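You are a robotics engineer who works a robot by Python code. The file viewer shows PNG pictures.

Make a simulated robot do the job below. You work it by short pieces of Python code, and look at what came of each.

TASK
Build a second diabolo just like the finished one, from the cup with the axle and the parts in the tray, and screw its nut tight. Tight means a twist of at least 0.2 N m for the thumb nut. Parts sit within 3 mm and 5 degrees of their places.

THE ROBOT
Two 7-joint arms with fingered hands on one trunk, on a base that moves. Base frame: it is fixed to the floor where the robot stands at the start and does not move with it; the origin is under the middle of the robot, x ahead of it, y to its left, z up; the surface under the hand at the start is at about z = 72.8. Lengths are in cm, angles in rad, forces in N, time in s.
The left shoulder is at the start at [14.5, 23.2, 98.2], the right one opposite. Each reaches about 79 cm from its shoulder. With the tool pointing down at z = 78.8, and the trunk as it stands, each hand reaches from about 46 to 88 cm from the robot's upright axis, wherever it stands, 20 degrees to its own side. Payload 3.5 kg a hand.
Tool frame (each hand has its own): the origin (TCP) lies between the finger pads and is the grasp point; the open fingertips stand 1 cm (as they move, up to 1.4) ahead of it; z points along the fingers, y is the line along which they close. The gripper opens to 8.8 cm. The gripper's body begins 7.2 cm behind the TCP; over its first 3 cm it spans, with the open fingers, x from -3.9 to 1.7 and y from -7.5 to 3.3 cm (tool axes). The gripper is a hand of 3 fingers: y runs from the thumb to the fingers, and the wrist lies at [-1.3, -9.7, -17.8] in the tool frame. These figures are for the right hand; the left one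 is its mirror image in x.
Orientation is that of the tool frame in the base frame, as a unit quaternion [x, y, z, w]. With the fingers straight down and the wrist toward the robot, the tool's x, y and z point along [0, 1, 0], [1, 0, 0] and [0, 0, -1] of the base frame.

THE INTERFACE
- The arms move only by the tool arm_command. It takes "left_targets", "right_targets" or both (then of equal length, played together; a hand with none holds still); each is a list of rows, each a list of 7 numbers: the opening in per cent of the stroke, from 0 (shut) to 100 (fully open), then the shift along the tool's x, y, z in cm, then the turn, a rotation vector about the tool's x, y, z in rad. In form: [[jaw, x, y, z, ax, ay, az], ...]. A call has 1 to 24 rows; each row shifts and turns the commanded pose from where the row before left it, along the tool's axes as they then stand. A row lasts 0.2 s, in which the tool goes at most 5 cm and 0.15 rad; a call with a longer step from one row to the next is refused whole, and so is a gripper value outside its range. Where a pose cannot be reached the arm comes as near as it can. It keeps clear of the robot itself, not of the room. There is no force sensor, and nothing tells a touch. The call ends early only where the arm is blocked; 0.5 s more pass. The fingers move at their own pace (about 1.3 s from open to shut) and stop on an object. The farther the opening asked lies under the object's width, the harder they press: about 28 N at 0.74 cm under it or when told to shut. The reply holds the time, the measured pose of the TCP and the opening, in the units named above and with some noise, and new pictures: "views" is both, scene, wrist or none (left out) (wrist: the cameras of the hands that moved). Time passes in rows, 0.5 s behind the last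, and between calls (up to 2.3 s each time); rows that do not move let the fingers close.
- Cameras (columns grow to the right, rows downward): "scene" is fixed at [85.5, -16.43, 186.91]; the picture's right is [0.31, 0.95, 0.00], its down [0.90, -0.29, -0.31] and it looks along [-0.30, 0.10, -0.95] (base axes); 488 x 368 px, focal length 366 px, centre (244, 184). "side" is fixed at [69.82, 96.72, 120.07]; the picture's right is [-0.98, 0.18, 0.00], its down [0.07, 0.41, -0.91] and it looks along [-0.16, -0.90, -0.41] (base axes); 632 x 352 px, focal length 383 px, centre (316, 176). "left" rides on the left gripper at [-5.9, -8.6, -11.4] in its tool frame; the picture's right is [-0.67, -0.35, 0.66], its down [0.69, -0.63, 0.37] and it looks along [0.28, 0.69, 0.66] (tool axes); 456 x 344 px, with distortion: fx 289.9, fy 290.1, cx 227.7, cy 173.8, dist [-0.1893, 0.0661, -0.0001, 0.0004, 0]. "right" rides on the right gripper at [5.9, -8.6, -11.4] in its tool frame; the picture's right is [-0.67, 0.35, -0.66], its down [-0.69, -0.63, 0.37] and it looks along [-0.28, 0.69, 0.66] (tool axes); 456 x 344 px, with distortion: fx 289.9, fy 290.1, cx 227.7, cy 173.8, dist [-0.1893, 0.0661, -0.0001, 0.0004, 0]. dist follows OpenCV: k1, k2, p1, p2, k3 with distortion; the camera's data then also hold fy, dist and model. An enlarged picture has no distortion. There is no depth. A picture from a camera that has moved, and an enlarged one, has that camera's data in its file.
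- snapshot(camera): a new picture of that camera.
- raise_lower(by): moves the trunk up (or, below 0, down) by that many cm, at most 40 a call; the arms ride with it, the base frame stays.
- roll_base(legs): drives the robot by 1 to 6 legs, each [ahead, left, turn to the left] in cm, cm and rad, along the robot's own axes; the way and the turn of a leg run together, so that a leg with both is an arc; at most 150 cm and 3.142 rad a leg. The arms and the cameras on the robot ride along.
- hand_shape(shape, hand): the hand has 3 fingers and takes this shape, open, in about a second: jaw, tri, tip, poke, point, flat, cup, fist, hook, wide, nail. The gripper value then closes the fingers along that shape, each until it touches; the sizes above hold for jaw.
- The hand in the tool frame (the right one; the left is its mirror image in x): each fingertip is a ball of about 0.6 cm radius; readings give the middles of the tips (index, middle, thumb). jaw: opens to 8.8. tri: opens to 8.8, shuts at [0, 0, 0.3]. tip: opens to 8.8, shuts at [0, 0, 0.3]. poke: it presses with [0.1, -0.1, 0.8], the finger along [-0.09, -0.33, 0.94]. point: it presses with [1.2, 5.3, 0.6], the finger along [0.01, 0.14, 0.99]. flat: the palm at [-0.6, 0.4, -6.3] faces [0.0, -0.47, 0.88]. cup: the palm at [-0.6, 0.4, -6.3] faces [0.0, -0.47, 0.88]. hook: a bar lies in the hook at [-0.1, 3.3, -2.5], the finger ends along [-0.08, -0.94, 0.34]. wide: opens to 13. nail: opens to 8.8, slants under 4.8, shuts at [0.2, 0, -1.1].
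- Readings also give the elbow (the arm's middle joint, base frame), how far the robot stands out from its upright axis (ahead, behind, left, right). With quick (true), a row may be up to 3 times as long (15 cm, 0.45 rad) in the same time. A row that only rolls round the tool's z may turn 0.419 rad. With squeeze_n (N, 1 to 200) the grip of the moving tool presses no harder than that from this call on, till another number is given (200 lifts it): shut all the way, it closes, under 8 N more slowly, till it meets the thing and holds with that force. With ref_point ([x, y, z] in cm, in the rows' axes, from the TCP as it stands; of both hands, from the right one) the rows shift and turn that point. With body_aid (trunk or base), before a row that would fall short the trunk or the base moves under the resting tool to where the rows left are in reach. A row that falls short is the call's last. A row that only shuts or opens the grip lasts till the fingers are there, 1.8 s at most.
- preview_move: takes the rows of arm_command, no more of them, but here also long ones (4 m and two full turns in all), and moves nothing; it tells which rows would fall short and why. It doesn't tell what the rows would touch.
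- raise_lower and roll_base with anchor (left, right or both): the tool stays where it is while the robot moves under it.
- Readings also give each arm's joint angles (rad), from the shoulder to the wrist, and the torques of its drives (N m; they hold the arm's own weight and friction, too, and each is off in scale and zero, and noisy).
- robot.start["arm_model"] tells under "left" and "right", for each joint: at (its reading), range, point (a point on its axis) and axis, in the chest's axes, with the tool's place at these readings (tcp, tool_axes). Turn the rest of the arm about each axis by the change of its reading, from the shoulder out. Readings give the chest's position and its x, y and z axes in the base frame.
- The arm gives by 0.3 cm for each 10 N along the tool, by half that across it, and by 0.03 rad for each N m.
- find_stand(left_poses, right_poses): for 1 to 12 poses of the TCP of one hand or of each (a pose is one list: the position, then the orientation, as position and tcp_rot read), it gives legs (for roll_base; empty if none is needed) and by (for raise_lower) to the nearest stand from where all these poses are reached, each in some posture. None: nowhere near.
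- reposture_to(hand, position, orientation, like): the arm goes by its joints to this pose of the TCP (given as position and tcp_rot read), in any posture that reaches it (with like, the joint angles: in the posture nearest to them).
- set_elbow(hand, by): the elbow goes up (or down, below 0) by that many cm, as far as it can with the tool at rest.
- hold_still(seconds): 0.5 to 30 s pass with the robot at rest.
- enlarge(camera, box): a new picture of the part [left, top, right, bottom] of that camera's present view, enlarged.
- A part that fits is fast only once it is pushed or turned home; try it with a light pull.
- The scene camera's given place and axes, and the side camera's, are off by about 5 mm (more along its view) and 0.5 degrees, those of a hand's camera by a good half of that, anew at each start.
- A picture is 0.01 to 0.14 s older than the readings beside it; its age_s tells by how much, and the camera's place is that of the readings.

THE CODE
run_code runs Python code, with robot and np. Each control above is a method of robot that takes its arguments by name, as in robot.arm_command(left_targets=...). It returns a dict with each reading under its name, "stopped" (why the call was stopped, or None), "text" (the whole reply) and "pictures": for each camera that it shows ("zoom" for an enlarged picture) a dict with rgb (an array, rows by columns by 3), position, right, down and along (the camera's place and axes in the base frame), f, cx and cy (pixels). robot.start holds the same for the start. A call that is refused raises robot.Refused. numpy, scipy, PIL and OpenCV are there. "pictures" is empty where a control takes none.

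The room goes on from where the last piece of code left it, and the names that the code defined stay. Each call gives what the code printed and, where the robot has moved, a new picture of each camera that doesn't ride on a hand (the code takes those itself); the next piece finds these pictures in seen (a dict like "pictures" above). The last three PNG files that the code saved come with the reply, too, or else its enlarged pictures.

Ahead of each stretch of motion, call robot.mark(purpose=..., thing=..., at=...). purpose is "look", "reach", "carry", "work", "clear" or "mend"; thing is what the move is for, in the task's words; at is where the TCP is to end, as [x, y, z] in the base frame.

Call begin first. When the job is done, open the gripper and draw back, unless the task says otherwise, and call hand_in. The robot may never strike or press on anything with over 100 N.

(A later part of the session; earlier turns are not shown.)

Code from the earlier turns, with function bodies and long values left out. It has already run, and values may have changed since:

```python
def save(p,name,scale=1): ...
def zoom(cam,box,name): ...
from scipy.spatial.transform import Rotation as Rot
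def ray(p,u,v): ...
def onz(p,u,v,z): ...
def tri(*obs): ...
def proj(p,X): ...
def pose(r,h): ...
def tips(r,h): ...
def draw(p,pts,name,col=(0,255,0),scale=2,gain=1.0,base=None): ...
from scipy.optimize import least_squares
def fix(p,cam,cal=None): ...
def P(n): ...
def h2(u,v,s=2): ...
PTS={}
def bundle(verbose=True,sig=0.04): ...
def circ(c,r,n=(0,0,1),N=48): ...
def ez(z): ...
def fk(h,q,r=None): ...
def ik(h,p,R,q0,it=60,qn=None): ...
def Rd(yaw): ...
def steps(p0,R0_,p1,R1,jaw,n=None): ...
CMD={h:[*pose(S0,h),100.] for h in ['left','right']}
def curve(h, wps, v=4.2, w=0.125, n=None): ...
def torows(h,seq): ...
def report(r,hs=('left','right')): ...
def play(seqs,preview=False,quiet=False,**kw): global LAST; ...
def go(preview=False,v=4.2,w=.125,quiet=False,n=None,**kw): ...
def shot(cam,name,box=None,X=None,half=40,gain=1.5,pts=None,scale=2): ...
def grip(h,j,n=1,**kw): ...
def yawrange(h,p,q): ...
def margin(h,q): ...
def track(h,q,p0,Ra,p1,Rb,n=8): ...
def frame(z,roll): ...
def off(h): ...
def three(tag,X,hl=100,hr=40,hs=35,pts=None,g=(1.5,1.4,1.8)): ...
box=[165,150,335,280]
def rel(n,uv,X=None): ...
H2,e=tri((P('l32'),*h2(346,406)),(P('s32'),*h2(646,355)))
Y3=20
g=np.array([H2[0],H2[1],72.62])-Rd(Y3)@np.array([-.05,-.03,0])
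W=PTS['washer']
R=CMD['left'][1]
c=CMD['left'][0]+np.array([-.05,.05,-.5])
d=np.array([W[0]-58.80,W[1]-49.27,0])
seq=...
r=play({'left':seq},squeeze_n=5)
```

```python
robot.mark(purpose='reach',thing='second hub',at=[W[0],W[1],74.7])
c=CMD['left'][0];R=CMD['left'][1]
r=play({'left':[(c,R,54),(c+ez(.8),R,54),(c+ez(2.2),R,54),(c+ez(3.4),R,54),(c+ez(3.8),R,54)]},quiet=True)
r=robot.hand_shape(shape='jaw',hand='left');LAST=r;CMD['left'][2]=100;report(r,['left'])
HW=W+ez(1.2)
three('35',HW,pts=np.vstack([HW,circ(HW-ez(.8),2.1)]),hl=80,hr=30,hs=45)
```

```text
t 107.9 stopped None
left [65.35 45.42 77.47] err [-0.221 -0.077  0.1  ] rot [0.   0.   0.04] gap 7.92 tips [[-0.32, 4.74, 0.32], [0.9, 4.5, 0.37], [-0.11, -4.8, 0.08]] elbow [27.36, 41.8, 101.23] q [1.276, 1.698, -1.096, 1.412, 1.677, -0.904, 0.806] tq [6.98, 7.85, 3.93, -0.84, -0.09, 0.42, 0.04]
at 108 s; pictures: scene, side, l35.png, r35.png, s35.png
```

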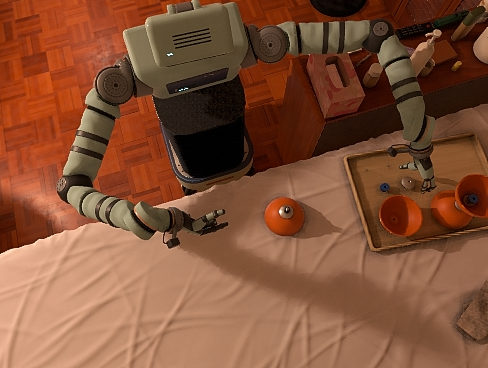

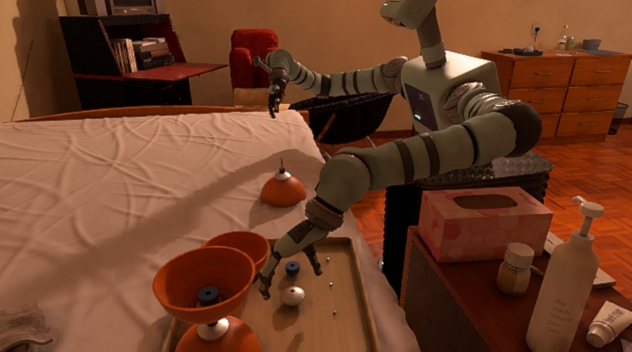

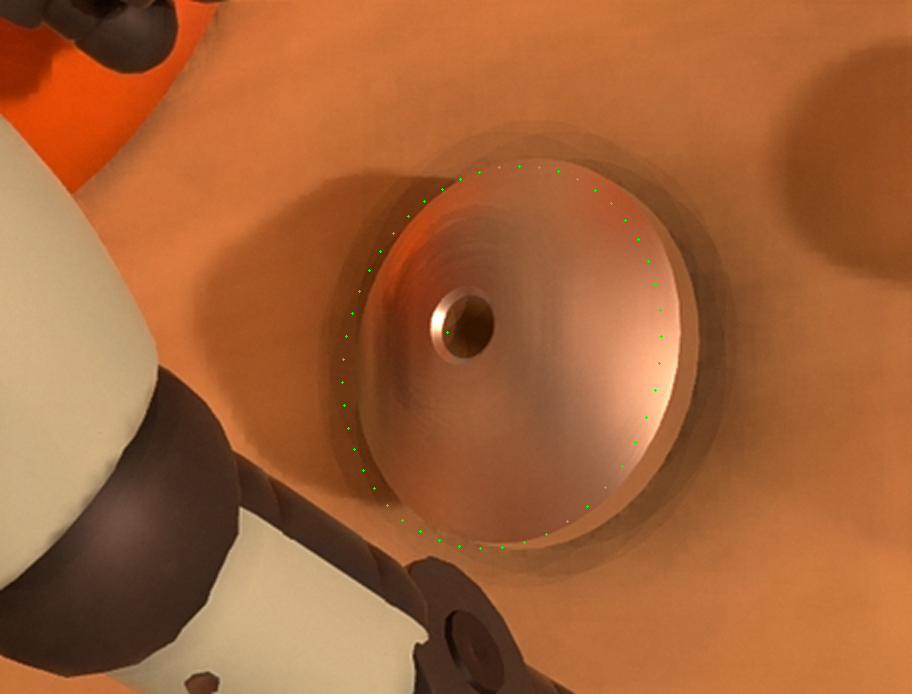

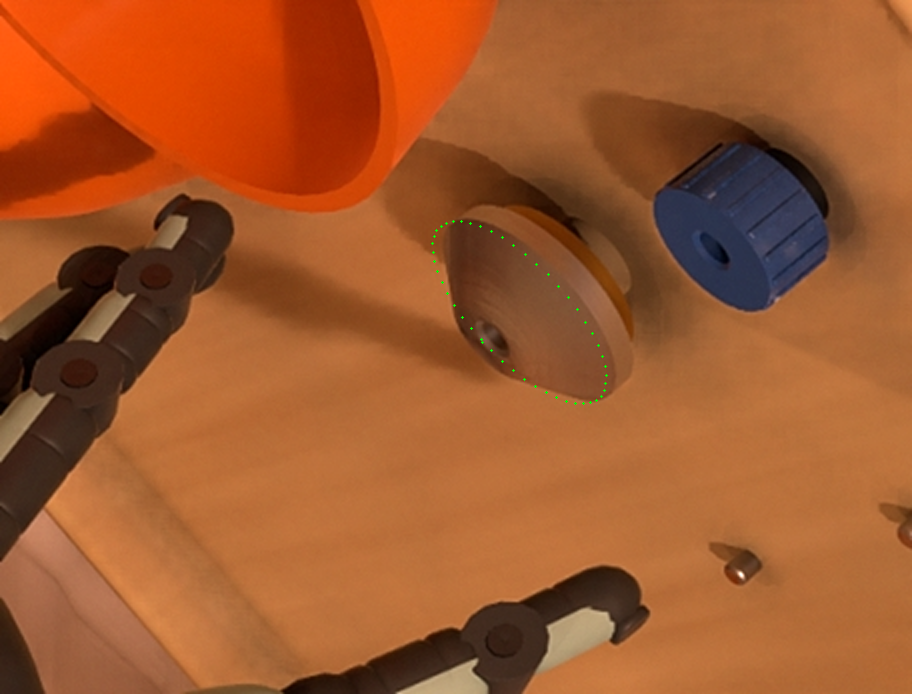

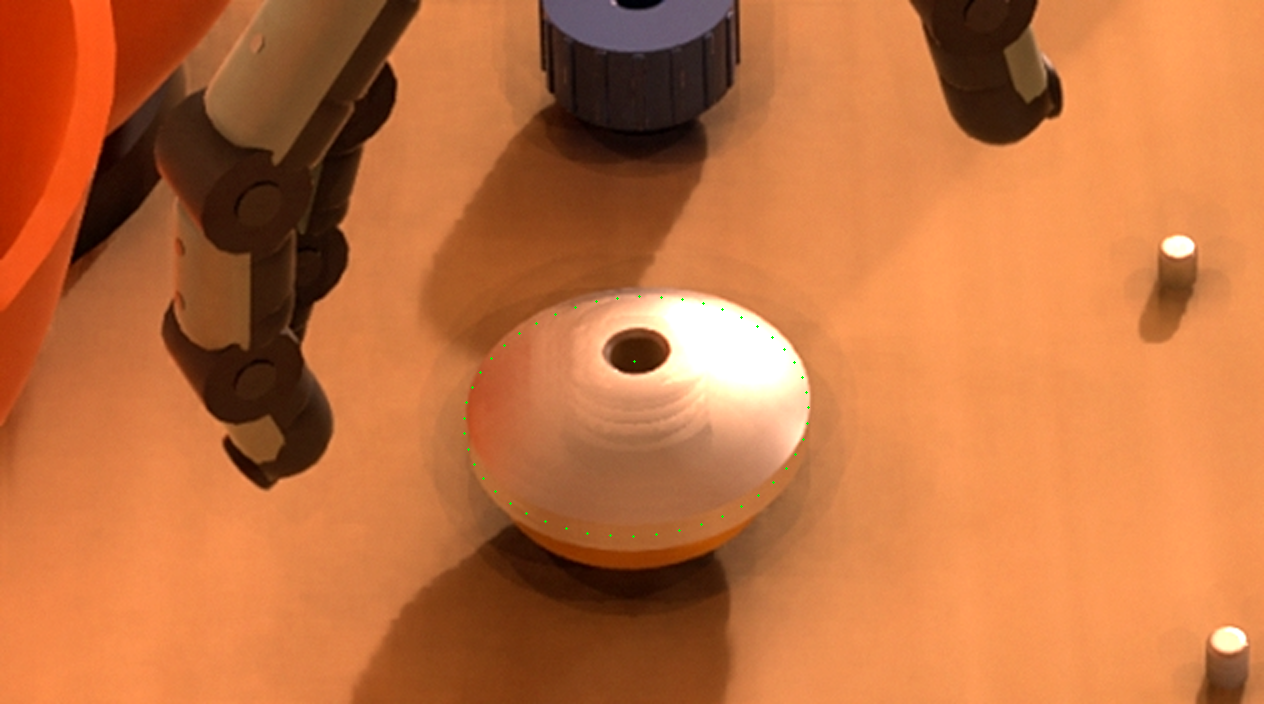

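```python
HW,e=tri((P('l35'),*h2(463,325)),(P('s35'),*h2(636,351)),(P('r35'),*h2(491,339)));print(HW,e)
R=CMD['left'][1];g=HW-ez(.79)-R@np.array([.14,-.12,0]);c=g-np.array([-.12,-.03,.16])
r=go(left=[(c+ez(1.8),None,62),(c,None,60)],v=.8);print(pose(r,'left')[0]-g,tips(r,'left'))
e=pose(r,'left')[0]-g
if abs(e[2])<.25:
    c=CMD['left'][0]-e*[.7,.7,1]
    r=play({'left':[(c,R,60),(c,R,0)]},squeeze_n=6);print(pose(r,'left')[0]-g,tips(r,'left'))
    shot('left','l36a',box=box)
    robot.mark(purpose='carry',thing='second hub',at=[60,6,95])
    r=play({'left':[(c+ez(z),R,0) for z in (.4,.9)]})
shot('left','l36',box=box);shot('right','r36',X=HW,half=30)
```

```text
[65.376 45.265 75.31 ] [0.049 0.016 0.036]
t 110.0 stopped None
left [65.49 45.18 74.41] err [-0.167 -0.024  0.05 ] rot [0.   0.   0.04] gap 5.36 tips [[-0.47, 3.29, 0.41], [0.94, 3.21, 0.32], [0.0, -3.3, 0.23]] elbow [27.9, 41.58, 100.12] q [1.23, 1.66, -1.112, 1.403, 1.609, -0.834, 0.833] tq [7.0, 7.93, 3.79, -1.25, -0.13, 0.48, 0.03]
[-0.047  0.006 -0.11 ] [[68.742 45.866 74.   ]
 [68.183 47.163 74.09 ]
 [62.39  44.049 74.18 ]]
t 111.4 stopped None
left [65.54 45.16 74.62] err [-0.149 -0.041  0.15 ] rot [0.   0.   0.04] gap 3.63 tips [[-0.46, 2.4, 0.33], [0.87, 2.29, 0.33], [-0.07, -2.61, 0.2]] elbow [27.9, 41.58, 100.12] q [1.232, 1.663, -1.11, 1.405, 1.613, -0.84, 0.831] tq [6.81, 8.04, 4.09, -0.84, -0.16, 0.48, -0.02]
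[ 0.003 -0.014  0.1  ] [[67.952 45.55  74.29 ]
 [67.393 46.762 74.29 ]
 [63.112 44.2   74.42 ]]
t 112.2 stopped None
left [65.52 45.12 75.51] err [-0.169 -0.081  0.14 ] rot [0.   0.   0.04] gap 3.56 tips [[-0.48, 2.32, 0.31], [0.87, 2.29, 0.33], [0.03, -2.62, 0.28]] elbow [27.74, 41.72, 100.34] q [1.246, 1.67, -1.101, 1.407, 1.63, -0.864, 0.829] tq [7.5, 8.0, 4.15, -1.15, -0.05, 0.38, 0.01]
at 112 s; pictures: scene, side, l36a.png, l36.png, r36.png
```

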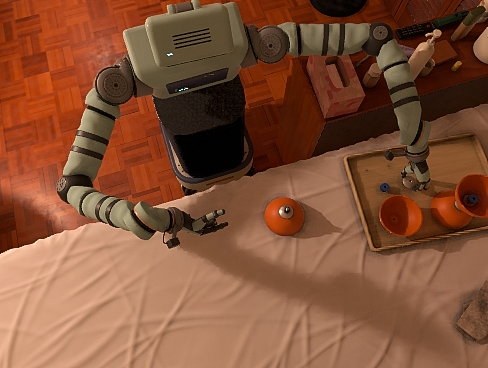

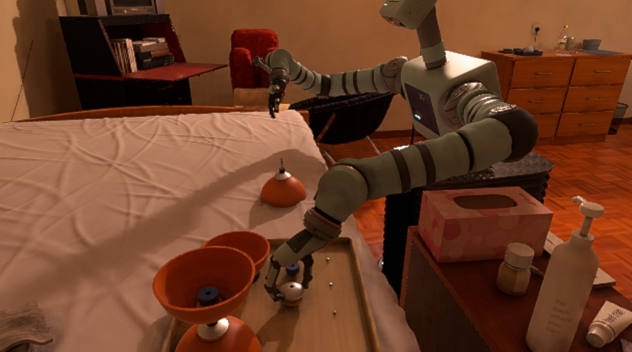

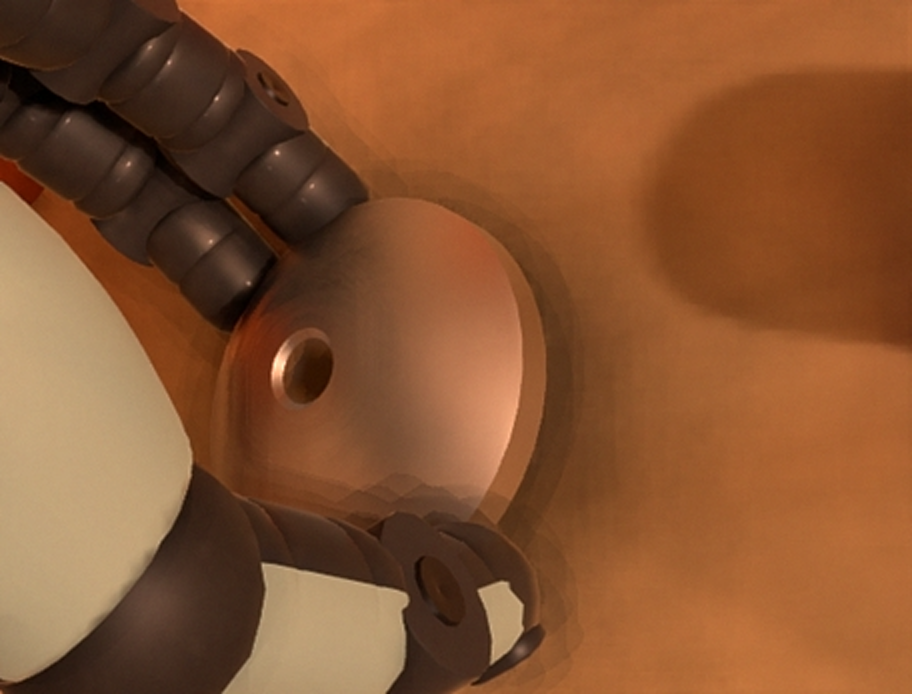

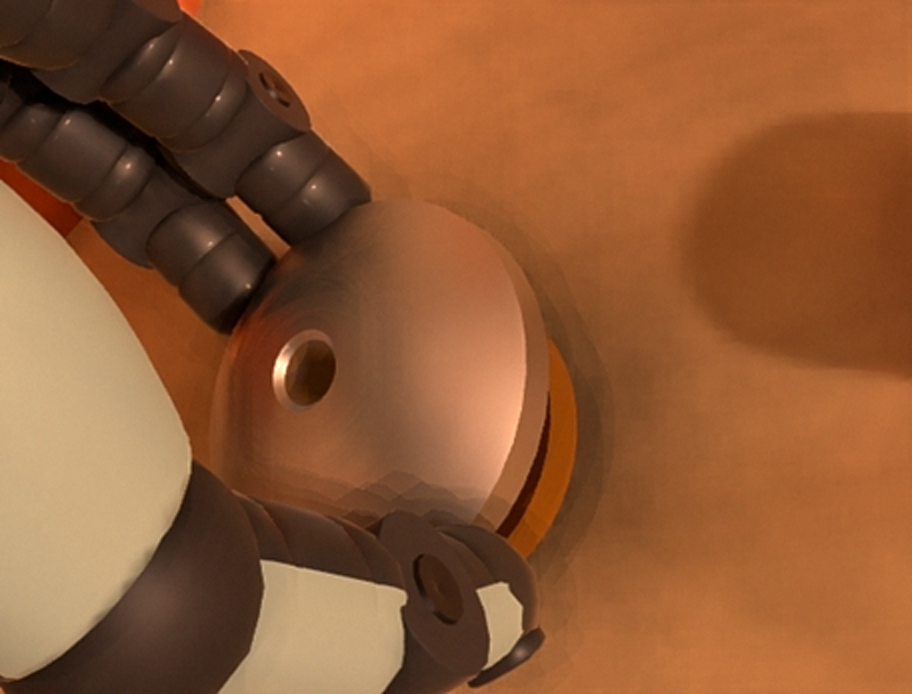

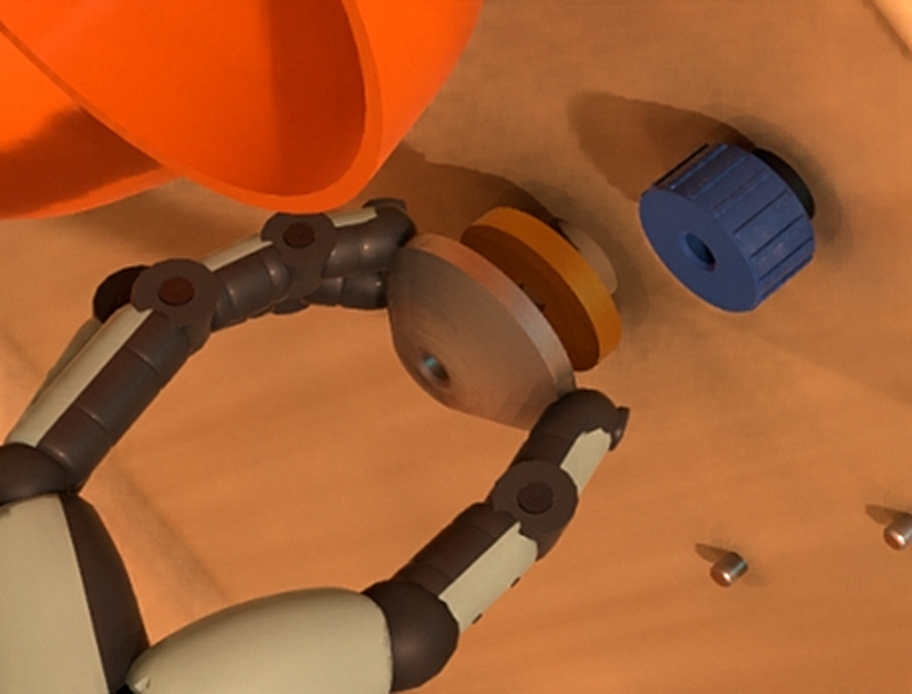

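```python
def simpath(h,seq):
    q=np.array(LAST[h+'_joint angles']);out=[]
    for p,R,j in seq:
        q,e=ik(h,p,R,q,it=20);out.append((fk(h,q)[2][3].round(0).tolist(),round(float(margin(h,q)),2),round(float(e),2)))
    return out,q
for roll in (10,-10,-25):
    H=np.array([60,-3,96.]);RLH=frame([0,-1,0],roll);RRH=frame([0,1,0],180+90-roll)
    print(roll,RLH[:,1],RRH[:,1])
    wl=[([64,44,81],Rd(18),0),(H,RLH,0)]
    o,q=simpath('left',curve('left',wl));print(o[::3],o[-1],q)
    o,q=simpath('right',curve('right',[(H-[0,.6,0],RRH,62)]));print(o[-1],q)
    go(left=wl,right=[(H-[0,.6,0],RRH,62)],preview=True)
```

```text
10 [0.985 0.    0.174] [ 0.174  0.    -0.985]
[([28.0, 42.0, 101.0], 0.88, 0.0), ([24.0, 42.0, 104.0], 0.73, 0.0), ([22.0, 42.0, 106.0], 0.4, 0.0), ([21.0, 42.0, 107.0], 0.04, 0.0), ([23.0, 42.0, 106.0], 0.03, 11.68), ([30.0, 41.0, 95.0], 0.4, 0.0)] ([35.0, 38.0, 96.0], 0.38, 0.0) [ 1.36   1.381 -1.035  2.129  2.035  0.284  0.743]
([45.0, -44.0, 93.0], 0.76, 0.0) [ 1.586  0.784 -0.698  1.751 -1.862  1.319 -0.813]
18 rows: left hand would fall short: row 13, 14, 15, 16, 17, 18 (row 13: joint 3, 5 at its end (1 is at the shoulder); short by 3.9 cm and 0.105 rad; another posture of the arm reaches the last pose; with body_aid the robot looks for a place from which the rows are in reach)
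left fingertips at the last pose, as now bent (base frame): [[62.1, -3.4, 97.1], [62.4, -3.4, 95.7], [57.4, -3.4, 95.7]]
right fingertips at the last pose, as now bent (base frame): [[60.6, -3.2, 92.1], [59.0, -7.5, 96.1], [59.1, -3.3, 99.9]]
-10 [ 0.985  0.    -0.174] [-0.174  0.    -0.985]
[([28.0, 42.0, 101.0], 0.88, 0.0), ([25.0, 42.0, 104.0], 0.75, 0.0), ([23.0, 42.0, 105.0], 0.49, 0.0), ([22.0, 42.0, 106.0], 0.22, 0.0), ([23.0, 42.0, 105.0], 0.13, 0.0), ([30.0, 41.0, 102.0], 0.38, 0.0)] ([35.0, 37.0, 106.0], 0.35, 0.0) [ 2.039  1.478 -1.764  2.167  2.105  0.32   1.158]
([46.0, -43.0, 93.0], 0.92, 0.0) [ 1.618  0.732 -0.685  1.589 -1.692  1.484 -0.78 ]
18 rows: every row is in reach
left fingertips at the last pose, as now bent (base frame): [[62.2, -3.4, 96.3], [62.0, -3.4, 94.9], [57.3, -3.4, 96.7]]
right fingertips at the last pose, as now bent (base frame): [[59.2, -3.2, 92.2], [59.1, -7.5, 96.5], [60.5, -3.3, 100.0]]
-25 [ 0.906  0.    -0.423] [-0.423  0.    -0.906]
[([28.0, 42.0, 101.0], 0.88, 0.0), ([25.0, 42.0, 104.0], 0.77, 0.0), ([24.0, 42.0, 105.0], 0.53, 0.0), ([23.0, 42.0, 105.0], 0.3, 0.0), ([24.0, 42.0, 105.0], 0.27, 0.0), ([30.0, 41.0, 101.0], 0.42, 0.0)] ([34.0, 38.0, 100.0], 0.37, 0.0) [ 1.537  1.449 -1.061  2.143  1.31  -0.276  2.418]
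([46.0, -42.0, 93.0], 1.05, 0.0) [ 1.642  0.697 -0.695  1.463 -1.565  1.587 -0.738]
18 rows: every row is in reach
left fingertips at the last pose, as now bent (base frame): [[62.2, -3.4, 95.7], [61.7, -3.4, 94.4], [57.6, -3.4, 97.3]]
right fingertips at the last pose, as now bent (base frame): [[58.2, -3.2, 92.5], [59.3, -7.5, 96.7], [61.5, -3.3, 99.7]]
at 112 s; pictures: scene, side
```

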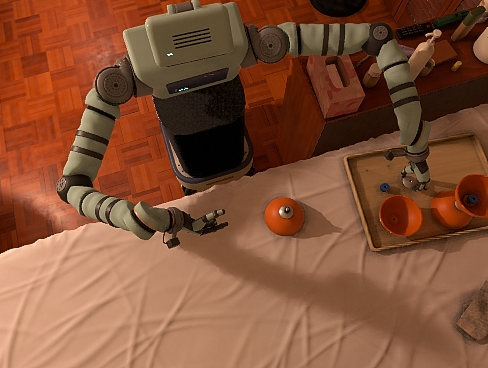

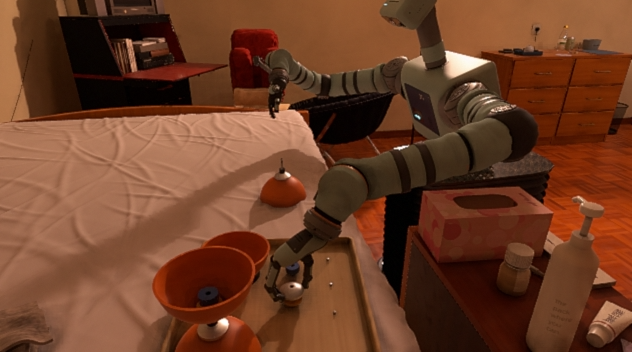

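```python
def evalpath(h,wps):
    q=np.array(LAST[h+'_joint angles']);m=9;s6=9;dq=0;ez_=200
    for p,R,j in curve(h,wps,v=4.9,w=.145)[1::2]+[(wps[-1][0],wps[-1][1],0)]:
        q2,e=ik(h,np.array(p,float),R,q,it=12)
        if e>.3: return None
        dq+=np.abs(q2-q).sum();q=q2;m=min(m,margin(h,q));s6=min(s6,abs(q[5]));ez_=min(ez_,fk(h,q)[2][3][2])
    return round(float(m),2),round(float(s6),2),round(float(dq),1),round(float(ez_)),q.round(1).tolist()
H=np.array([60,-3,95.])
for az in (-90,-105):
  for el in (0,-20):
    for roll in (-25,-45):
        a=np.array([np.cos(np.radians(az))*np.cos(np.radians(el)),np.sin(np.radians(az))*np.cos(np.radians(el)),np.sin(np.radians(el))])
        RLH=frame(a,roll);RRH=frame(-a,270-roll)
        print(az,el,roll,round(RLH[:,1]@RRH[:,1],3),evalpath('left',[([64,44,81],Rd(18),0),([61,24,88],Rd(-5),0),(H,RLH,0)]),evalpath('right',[(H,RRH,62)]))
```

```text
-90 0 -25 -0.0 (0.38, 0.39, 6.2, 96, [1.3, 1.4, -0.8, 2.1, 1.4, -0.4, 2.3]) (0.85, 1.47, 1.7, 91, [1.6, 0.7, -0.7, 1.5, -1.6, 1.6, -0.7])
-90 0 -45 0.0 (0.44, 0.59, 5.7, 99, [1.5, 1.4, -0.9, 2.1, 1.9, -0.6, 2.3]) (0.86, 1.49, 2.3, 91, [1.6, 0.6, -0.7, 1.3, -1.5, 1.7, -0.7])
-90 -20 -25 -0.0 (0.39, 0.83, 5.2, 100, [1.6, 1.4, -0.9, 2.1, 1.6, -0.8, 2.3]) (0.85, 1.4, 1.3, 86, [1.4, 0.6, -0.5, 1.5, -1.5, 1.4, -0.9])
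-90 -20 -45 0.0 (0.48, 0.95, 5.4, 102, [1.7, 1.3, -1.0, 2.0, 1.9, -1.0, 2.5]) (0.87, 1.47, 1.9, 86, [1.4, 0.5, -0.6, 1.3, -1.3, 1.6, -0.8])
-105 0 -25 -0.0 (0.55, 0.65, 5.1, 92, [1.2, 1.2, -0.6, 1.9, 2.2, -0.7, 1.5]) (0.79, 1.39, 1.5, 91, [1.5, 0.7, -0.6, 1.7, -1.8, 1.4, -0.3])
-105 0 -45 0.0 (0.49, 0.92, 5.6, 94, [1.4, 1.2, -0.7, 1.8, 2.3, -0.9, 1.9]) (0.82, 1.44, 1.8, 89, [1.5, 0.7, -0.6, 1.6, -1.6, 1.4, -0.2])
-105 -20 -25 -0.0 (0.54, 0.88, 4.5, 98, [1.5, 1.3, -0.8, 1.9, 2.1, -0.9, 1.7]) (0.75, 1.12, 1.6, 83, [1.3, 0.6, -0.5, 1.8, -1.7, 1.1, -0.4])
-105 -20 -45 0.0 (0.55, 0.95, 5.1, 100, [1.7, 1.3, -0.9, 1.9, 2.2, -1.2, 2.1]) (0.84, 1.25, 1.8, 83, [1.3, 0.6, -0.5, 1.6, -1.5, 1.2, -0.5])
at 112 s; pictures: none, as the robot has not moved
```

```python
az,el,roll=-96,-15,-30
a=np.array([np.cos(np.radians(az))*np.cos(np.radians(el)),np.sin(np.radians(az))*np.cos(np.radians(el)),np.sin(np.radians(el))])
RLH=frame(a,roll);RRH=frame(-a,270-roll);H=np.array([60,-3,94.])
hubc=H+RLH@np.array([.14,-.05,.3])
gR=hubc-RRH@np.array([-.14,-.1,.25])
wl=[([64.3,44.3,80.5],Rd(18),0),([61,24,87.5],Rd(-5),0),(H,RLH,0)];wr=[(gR+a*3,RRH,62)]
print(evalpath('left',wl),evalpath('right',wr))
pv=go(left=wl,right=wr,v=3.6,w=.115,preview=True)
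if 'every row is in reach' in pv['text']:
    r=robot.hand_shape(shape='jaw',hand='right');LAST=r;CMD['right'][2]=100
    robot.mark(purpose='carry',thing='second hub',at=list(H))
    r=go(left=wl,right=wr,v=3.6,w=.115)
    p,R=pose(r,'left');X=p+R@np.array([.14,-.05,-.7]);n=R[:,2]
    pts=np.vstack([X,X+1.2*n,circ(X+.8*n,2.1,n),circ(X+1.2*n,2.1,n),tips(r,'right')])
    shot('left','l37',box=box,pts=pts);shot('right','r37',X=X,half=90,pts=pts);shot('scene','c37',X=X+2*n,half=40,pts=pts)
```

```text
(0.47, 0.74, 5.0, 99, [1.5, 1.4, -0.9, 2.0, 1.8, -0.7, 2.1]) (0.83, 1.38, 1.2, 85, [1.3, 0.7, -0.5, 1.6, -1.5, 1.4, -0.7])
22 rows: every row is in reach
left fingertips at the last pose, as now bent (base frame): [[62.1, -3.4, 93.4], [61.4, -3.0, 92.3], [57.6, -3.4, 95.4]]
right fingertips at the last pose, as now bent (base frame): [[57.7, -4.9, 89.7], [58.5, -10.2, 92.5], [61.4, -7.2, 96.3]]
t 118.5 stopped None
left [59.8  -2.86 94.32] err [-0.2   0.14  0.32] rot [-0.11  0.08 -0.27] gap 3.48 tips [[-0.48, 2.32, 0.31], [0.95, 2.17, 0.29], [0.03, -2.62, 0.28]] elbow [35.59, 37.46, 99.6] q [1.553, 1.386, -0.939, 2.059, 1.845, -0.71, 2.058] tq [8.97, 4.32, 4.48, -0.1, -0.01, 0.63, -0.03]
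right [59.64 -6.32 92.65] err [ 0.033  0.021 -0.187] rot [-0.21 -0.36  0.19] gap 5.46 tips [[0.5, 3.27, 0.31], [-0.98, 3.36, 0.28], [-0.01, -3.4, 0.32]] elbow [42.5, -44.39, 85.1] q [1.307, 0.684, -0.496, 1.639, -1.515, 1.393, -0.714] tq [14.25, 4.63, 5.24, 2.46, 0.36, -0.18, -0.08]
at 118 s; pictures: scene, side, l37.png, r37.png, c37.png
```

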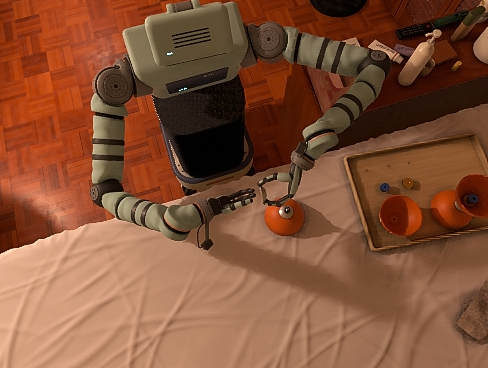

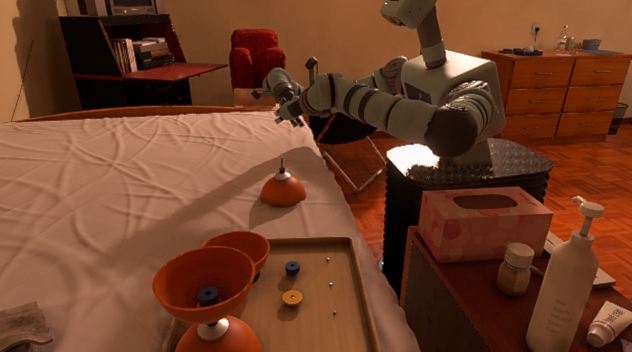

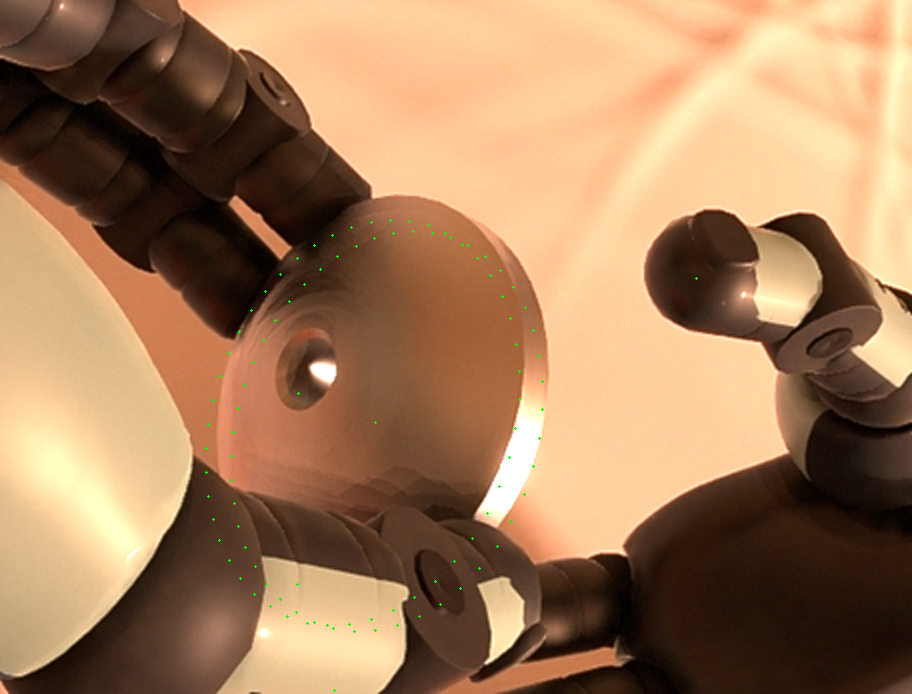

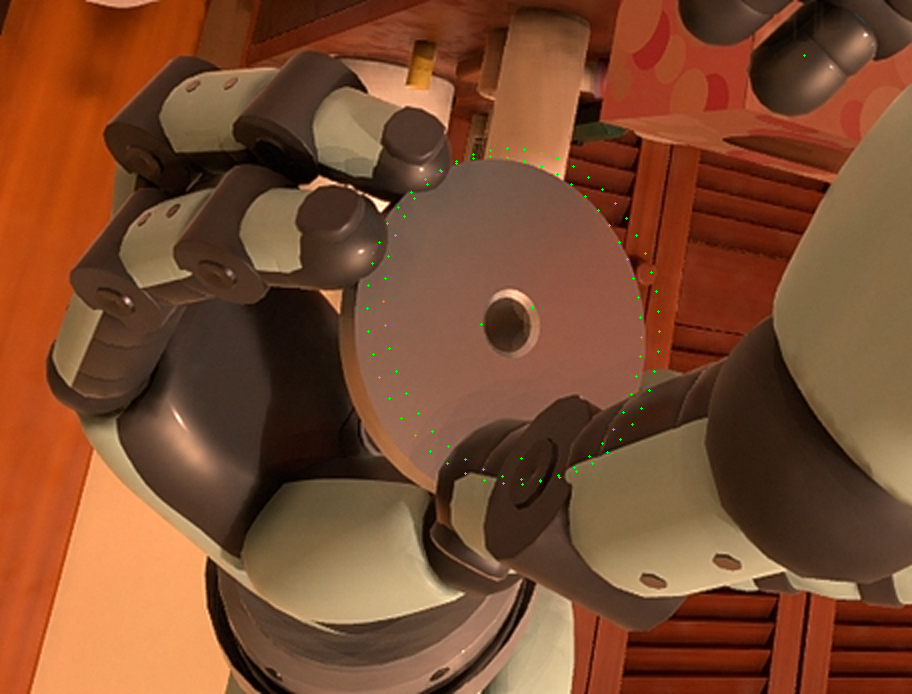

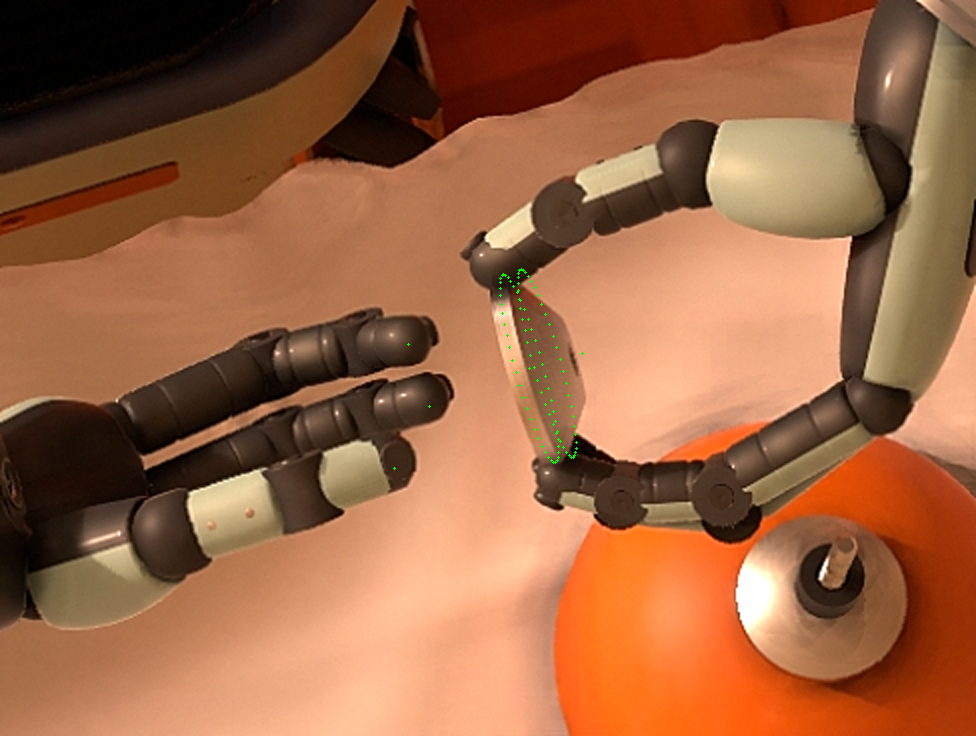

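```python
from scipy.ndimage import map_coordinates,gaussian_filter
def nrm(n0,t):
    n0=np.array(n0,float);a=np.cross(n0,[1,0,0] if abs(n0[0])<.9 else [0,1,0]);a/=np.linalg.norm(a);b=np.cross(n0,a);n=n0+t[0]*a+t[1]*b;return n/np.linalg.norm(n)
def fitpart(X0,n0,pts,edges,free_r=False,tiltsig=.2):
    # pts: (cam,h,u,v) centre points; edges: (cam,r,h,[(u,v)..]) in 2x pixels; h along n from X
    def res(x):
        X=x[:3];n=nrm(n0,x[3:5]);k=1+(x[5] if free_r else 0);out=[]
        for q,h,u,v in pts:
            Y=X+h*n;d=(Y-q['position'])@q['along'];out+=list((proj(q,Y)[0]-h2(u,v))*d/q['f']*1.5)
        for q,r,h,uv in edges:
            Y=X+h*n;d=(Y-q['position'])@q['along'];C=proj(q,circ(Y,r*k,n,N=720))
            for u,v in uv:
                m=np.array(h2(u,v));i=np.argmin(((C-m)**2).sum(1));t=C[(i+1)%720]-C[i-1];t/=np.linalg.norm(t)
                out.append(((m-C[i])@np.array([t[1],-t[0]]))*d/q['f'])
        out+=list(x[3:5]/tiltsig*.03)+[x[5]*.01]
        return np.array(out)
    s=least_squares(res,np.r_[X0,0,0,0],diff_step=1e-5,x_scale=[1,1,1,.3,.3,.3]);print('rms',np.sqrt((s.fun**2).mean()).round(3),'max',np.abs(s.fun).max().round(3),'k',s.x[5].round(3))
    return s.x[:3],nrm(n0,s.x[3:5])
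qr,ql,qc=P('r37'),P('l37'),P('c37')
X,n=fitpart(X,n,[(qr,1.2,512,323),(ql,0,306,368),(qc,0,574,360)],
  [(qr,2.1,1.2,[(495,158),(645,350),(632,262),(560,173),(357,330),(375,397),(420,467),(600,208),(450,163)]),(ql,2.1,.8,[(524,360),(519,300),(500,248),(515,430),(492,492)]),(ql,2.1,1.2,[(549,370),(540,300),(535,455)])])
pl_,Rl=pose(LAST,'left');pr_,Rr=pose(LAST,'right')
print('in left',Rl.T@(X-pl_),Rl.T@n,' mid rim in right',Rr.T@(X+n-pr_),Rr.T@n)
```

```text
rms 0.062 max 0.24 k 0.0
in left [-0.075  0.096 -0.647] [-0.104 -0.019  0.994]  mid rim in right [-0.446 -0.719  3.421] [-0.027 -0.098 -0.995]
at 118 s; pictures: none, as the robot has not moved
```

```python
def snap_edge(q,uv,C,w=4):
    img=gaussian_filter(np.asarray(q['rgb']).astype(float),(.7,.7,0));out=[]
    for u,v in uv:
        m=np.array(h2(u,v));i=np.argmin(((C-m)**2).sum(1));t=C[(i+1)%len(C)]-C[i-1];t/=np.linalg.norm(t);nn=np.array([t[1],-t[0]])
        s=np.arange(-w,w+.01,.1);g=0
        for k in (-2,-1,0,1,2):
            Pp=m+np.outer(s,nn)+k*t;g=g+np.stack([map_coordinates(img[...,c],[Pp[:,1],Pp[:,0]],order=3,mode='nearest') for c in range(3)],1)
        G=np.linalg.norm(np.gradient(g,axis=0),axis=1);e=m+nn*s[np.argmax(G)];out.append((e[0]*2+.5,e[1]*2+.5))
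    return out
def fitpart(X0,n0,pts,edges,free_r=False,tiltsig=.2,slack=.08,snap=2.5,show=True):
    cams=[]
    for o in list(pts)+list(edges):
        if not any(o[0] is c for c in cams): cams.append(o[0])
    ix=lambda q:[q is c for c in cams].index(True)
    def res(x,edges):
        X=x[:3];n=nrm(n0,x[3:5]);k=1+(x[5] if free_r else 0);out=[];sh=x[6:].reshape(-1,3)
        for q,h,u,v in pts:
            Y=X+h*n+sh[ix(q)];d=(Y-q['position'])@q['along'];out+=list((proj(q,Y)[0]-h2(u,v))*d/q['f']*1.5)
        for q,r,h,uv in edges:
            Y=X+h*n+sh[ix(q)];d=(Y-q['position'])@q['along'];C=proj(q,circ(Y,r*k,n,N=720))
            for u,v in uv:
                m=np.array(h2(u,v));i=np.argmin(((C-m)**2).sum(1));t=C[(i+1)%720]-C[i-1];t/=np.linalg.norm(t)
                out.append(((m-C[i])@np.array([t[1],-t[0]]))*d/q['f'])
        out+=list(x[3:5]/tiltsig*.02)+[x[5]*.01]+list(x[6:]/slack*.02)
        return np.array(out)
    def solve(x,edges):
        def jac(x,edges):
            f0=res(x,edges);return np.stack([(res(x+1e-3*np.eye(len(x))[i],edges)-f0)/1e-3 for i in range(len(x))],1)
        return least_squares(res,x,jac=jac,args=(edges,),loss='soft_l1',f_scale=.025,max_nfev=25)
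    s=solve(np.r_[X0,0,0,0,np.zeros(3*len(cams))],edges)
    if snap and edges:
        x=s.x;n=nrm(n0,x[3:5]);sh=x[6:].reshape(-1,3)
        edges=[(q,r,h,snap_edge(q,uv,proj(q,circ(x[:3]+h*n+sh[ix(q)],r,n,N=720)),snap)) for q,r,h,uv in edges];s=solve(x,edges)
    global SH;SH=s.x[6:].reshape(-1,3)
    if show: print('res',s.fun[:-(3+3*len(cams))].round(2),'k',s.x[5].round(3),'shifts',SH.round(2).tolist())
    return s.x[:3],nrm(n0,s.x[3:5])
X,n=fitpart(pl_+Rl@np.array([0,0,-.7]),Rl[:,2],[(qr,1.2,512,323),(ql,0,306,368),(qc,0,574,360)],
  [(qr,2.1,1.2,[(495,158),(645,350),(632,262),(560,173),(357,330),(375,397),(420,467),(600,208),(450,163)]),(ql,2.1,.8,[(524,360),(519,300),(500,248),(515,430),(492,492)]),(ql,2.1,1.2,[(549,370),(540,300),(535,455)])])
print('in left',Rl.T@(X-pl_),Rl.T@n,' mid rim in right',Rr.T@(X+n-pr_),Rr.T@n)
for q,sh,nm in [(qr,SH[0],'t1.png'),(ql,SH[1],'t2.png'),(qc,SH[2],'t3.png')]:
    Y=X+sh;draw(q,np.vstack([Y,Y+1.2*n,circ(Y+.8*n,2.1,n),circ(Y+1.2*n,2.1,n)]),nm,gain=1.5)
```

```text
res [-0.01  0.   -0.    0.    0.    0.   -0.01 -0.    0.    0.01 -0.01  0.01 -0.01  0.01 -0.01  0.    0.   -0.   -0.   -0.01  0.   -0.01  0.01] k -0.0 shifts [[0.07, -0.0, 0.07], [0.02, 0.09, -0.09], [-0.11, -0.08, 0.01]]
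in left [-0.129  0.085 -0.602] [-0.042  0.005  0.999]  mid rim in right [-0.434 -0.711  3.372] [-0.003 -0.036 -0.999]
at 118 s; pictures: t1.png, t2.png, t3.png
```

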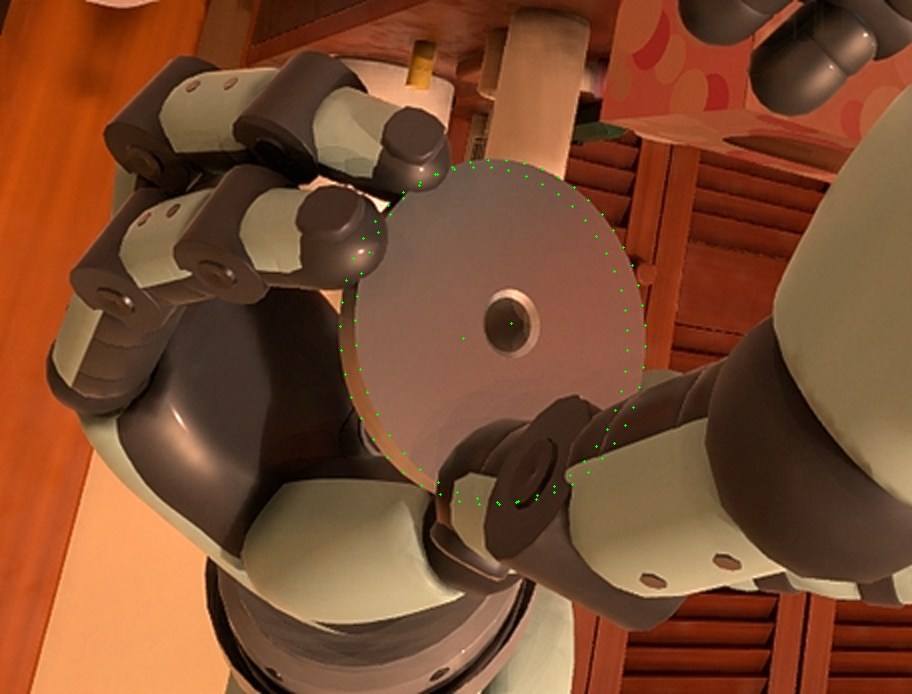

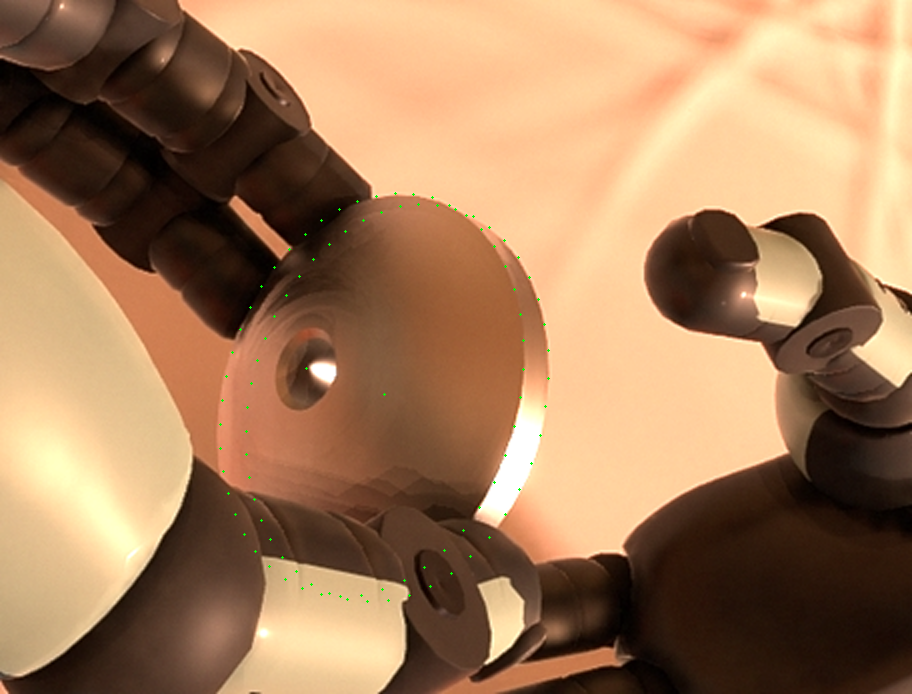

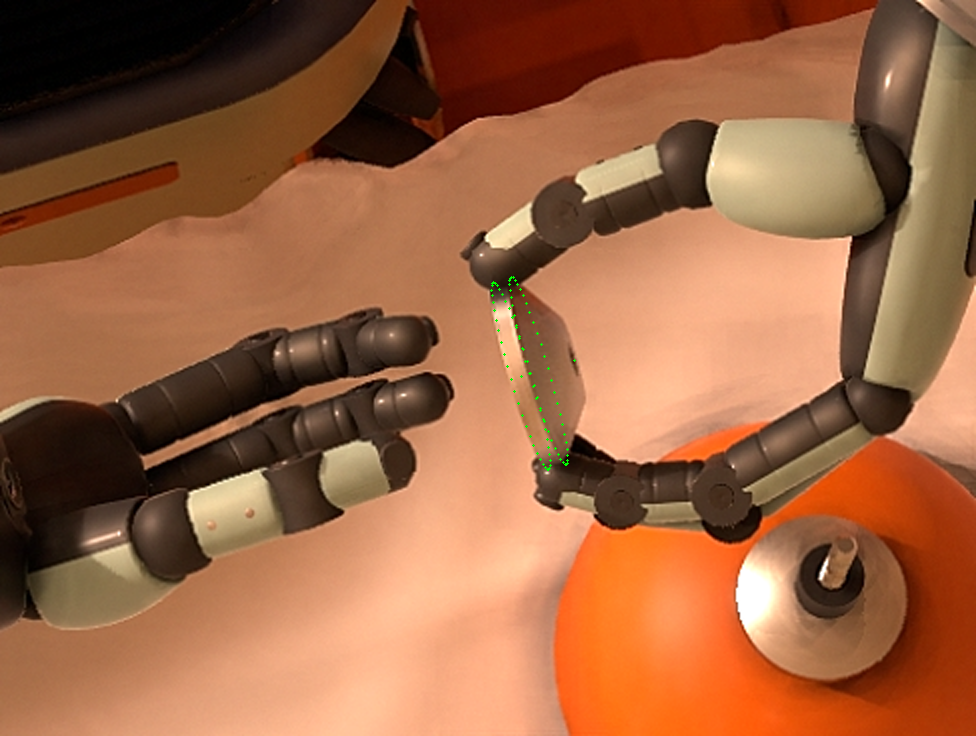

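```python
MID=X+n;HN=n.copy()
rot=Rot.align_vectors([-n],[Rr[:,2]])[0].as_matrix()
Rn=rot@CMD['right'][1];gR=MID-(rot@Rr)@np.array([-.14,-.1,.2]);c=gR-off('right')
robot.mark(purpose='reach',thing='second hub',at=list(gR))
r=go(right=[(c+n*2,Rn,62),(c,Rn,62)],v=1.0)
pr_,Rr=pose(r,'right');print(Rr.T@(MID-pr_),Rr.T@n)
pts=np.vstack([circ(MID,2.1,n),tips(r,'right')])
shot('left','l38',box=[150,130,330,300],pts=pts);shot('right','r38',X=MID,half=100,pts=pts);shot('scene','c38',X=MID,half=28,pts=pts)
```

```text
t 120.1 stopped None
right [59.78 -3.61 94.34] err [-0.163 -0.138  0.032] rot [-0.26 -0.04 -0.1 ] gap 5.46 tips [[0.5, 3.27, 0.31], [-0.98, 3.36, 0.28], [-0.01, -3.4, 0.32]] elbow [44.44, -42.32, 87.27] q [1.405, 0.639, -0.541, 1.585, -1.543, 1.393, -0.66] tq [15.03, 3.79, 5.06, 1.56, 0.35, -0.23, -0.07]
[0.141 0.03  0.322] [ 0.006 -0.002 -1.   ]
at 120 s; pictures: scene, side, l38.png, r38.png, c38.png
```

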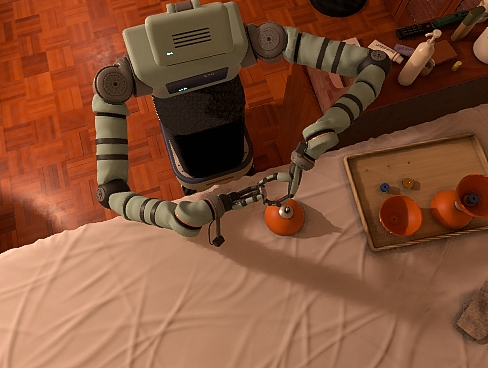

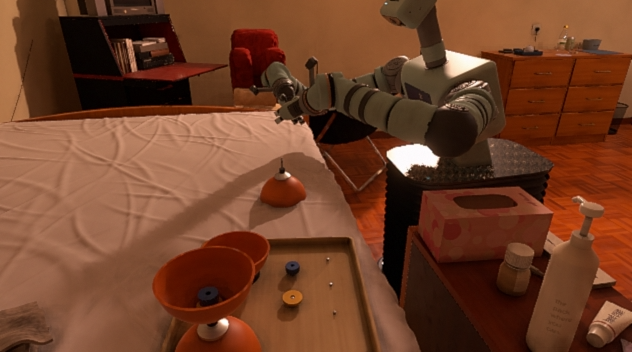

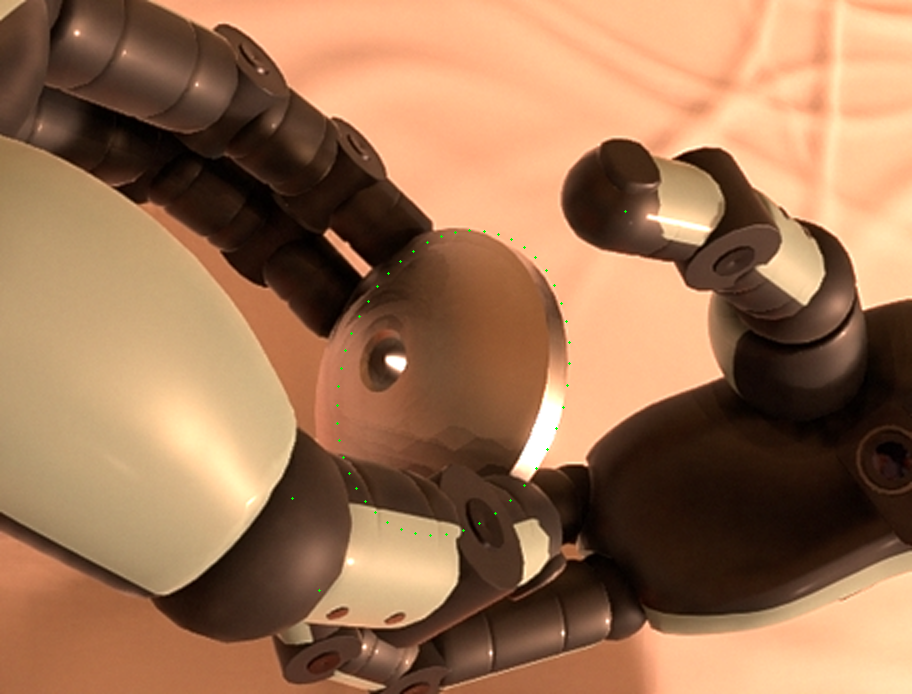

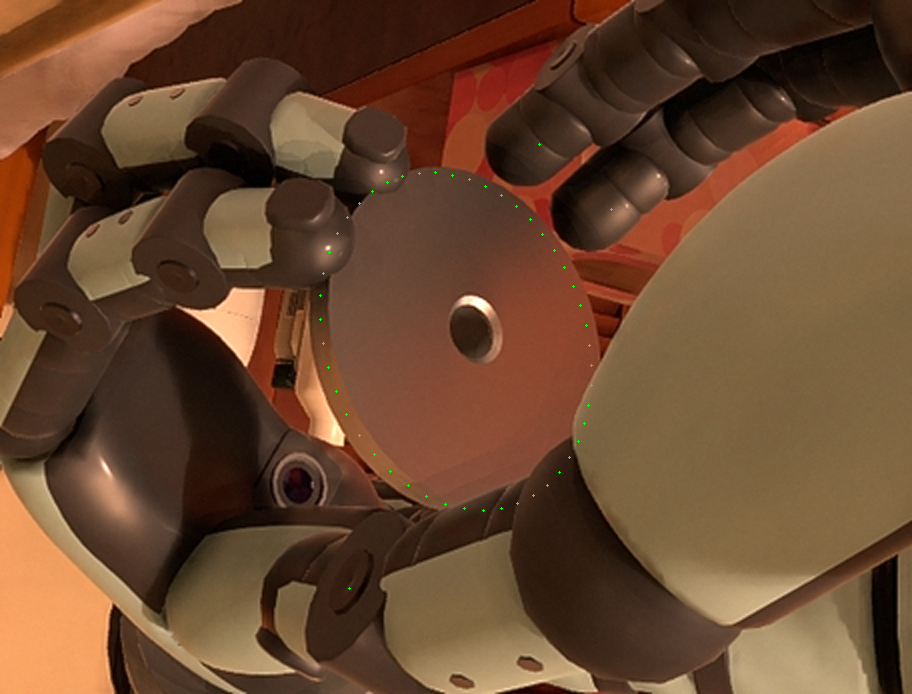

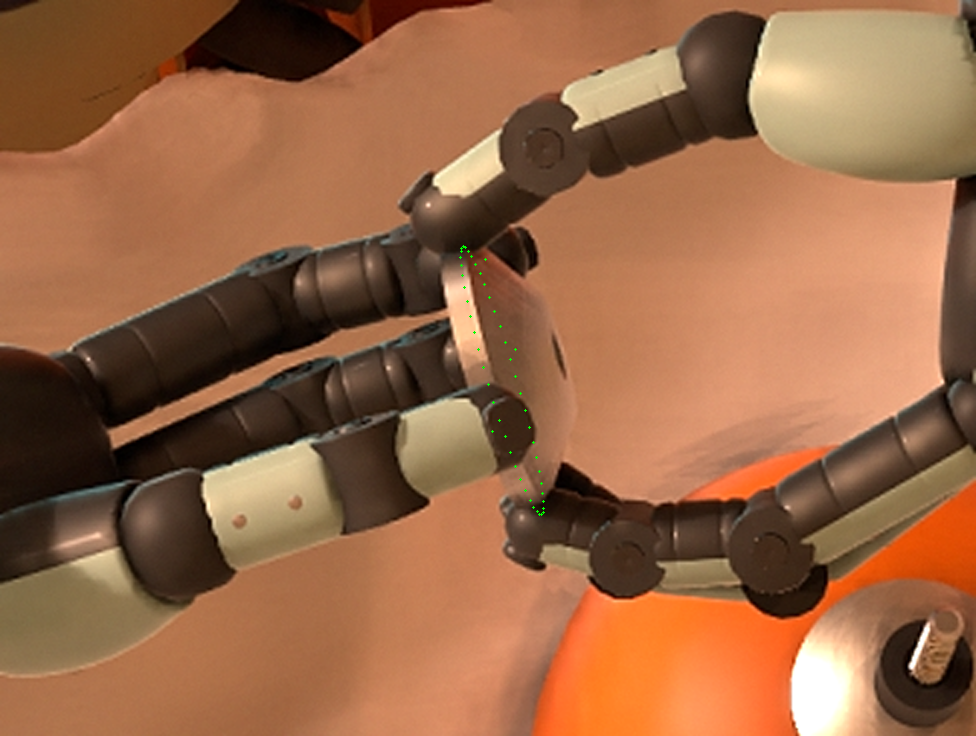

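```python
c=CMD['right'][0]+Rr@np.array([.25,.08,0]);Rn=CMD['right'][1]
r=play({'right':[(c,Rn,62),(c,Rn,62),(c,Rn,0)]},squeeze_n=6)
pr_,Rr=pose(r,'right');print(Rr.T@(MID-pr_),Rr.T@n)
pts=np.vstack([circ(MID,2.1,n),tips(r,'right')])
boxr=[121,150,291,280]
shot('left','l39',box=box);shot('right','r39',box=boxr);shot('scene','c39',X=MID,half=28,pts=pts)
```

```text
t 121.9 stopped None
right [60.17 -3.49 94.12] err [ 0.046 -0.044  0.001] rot [-0.26 -0.04 -0.1 ] gap 3.72 tips [[0.46, 2.44, 0.33], [-0.84, 2.4, 0.26], [0.0, -2.5, 0.21]] elbow [44.27, -42.19, 86.55] q [1.405, 0.635, -0.545, 1.576, -1.541, 1.395, -0.67] tq [15.12, 3.95, 5.97, 1.41, 0.4, -0.18, -0.06]
[-0.31   0.001  0.22 ] [ 0.006 -0.002 -1.   ]
at 122 s; pictures: scene, side, l39.png, r39.png, c39.png
```

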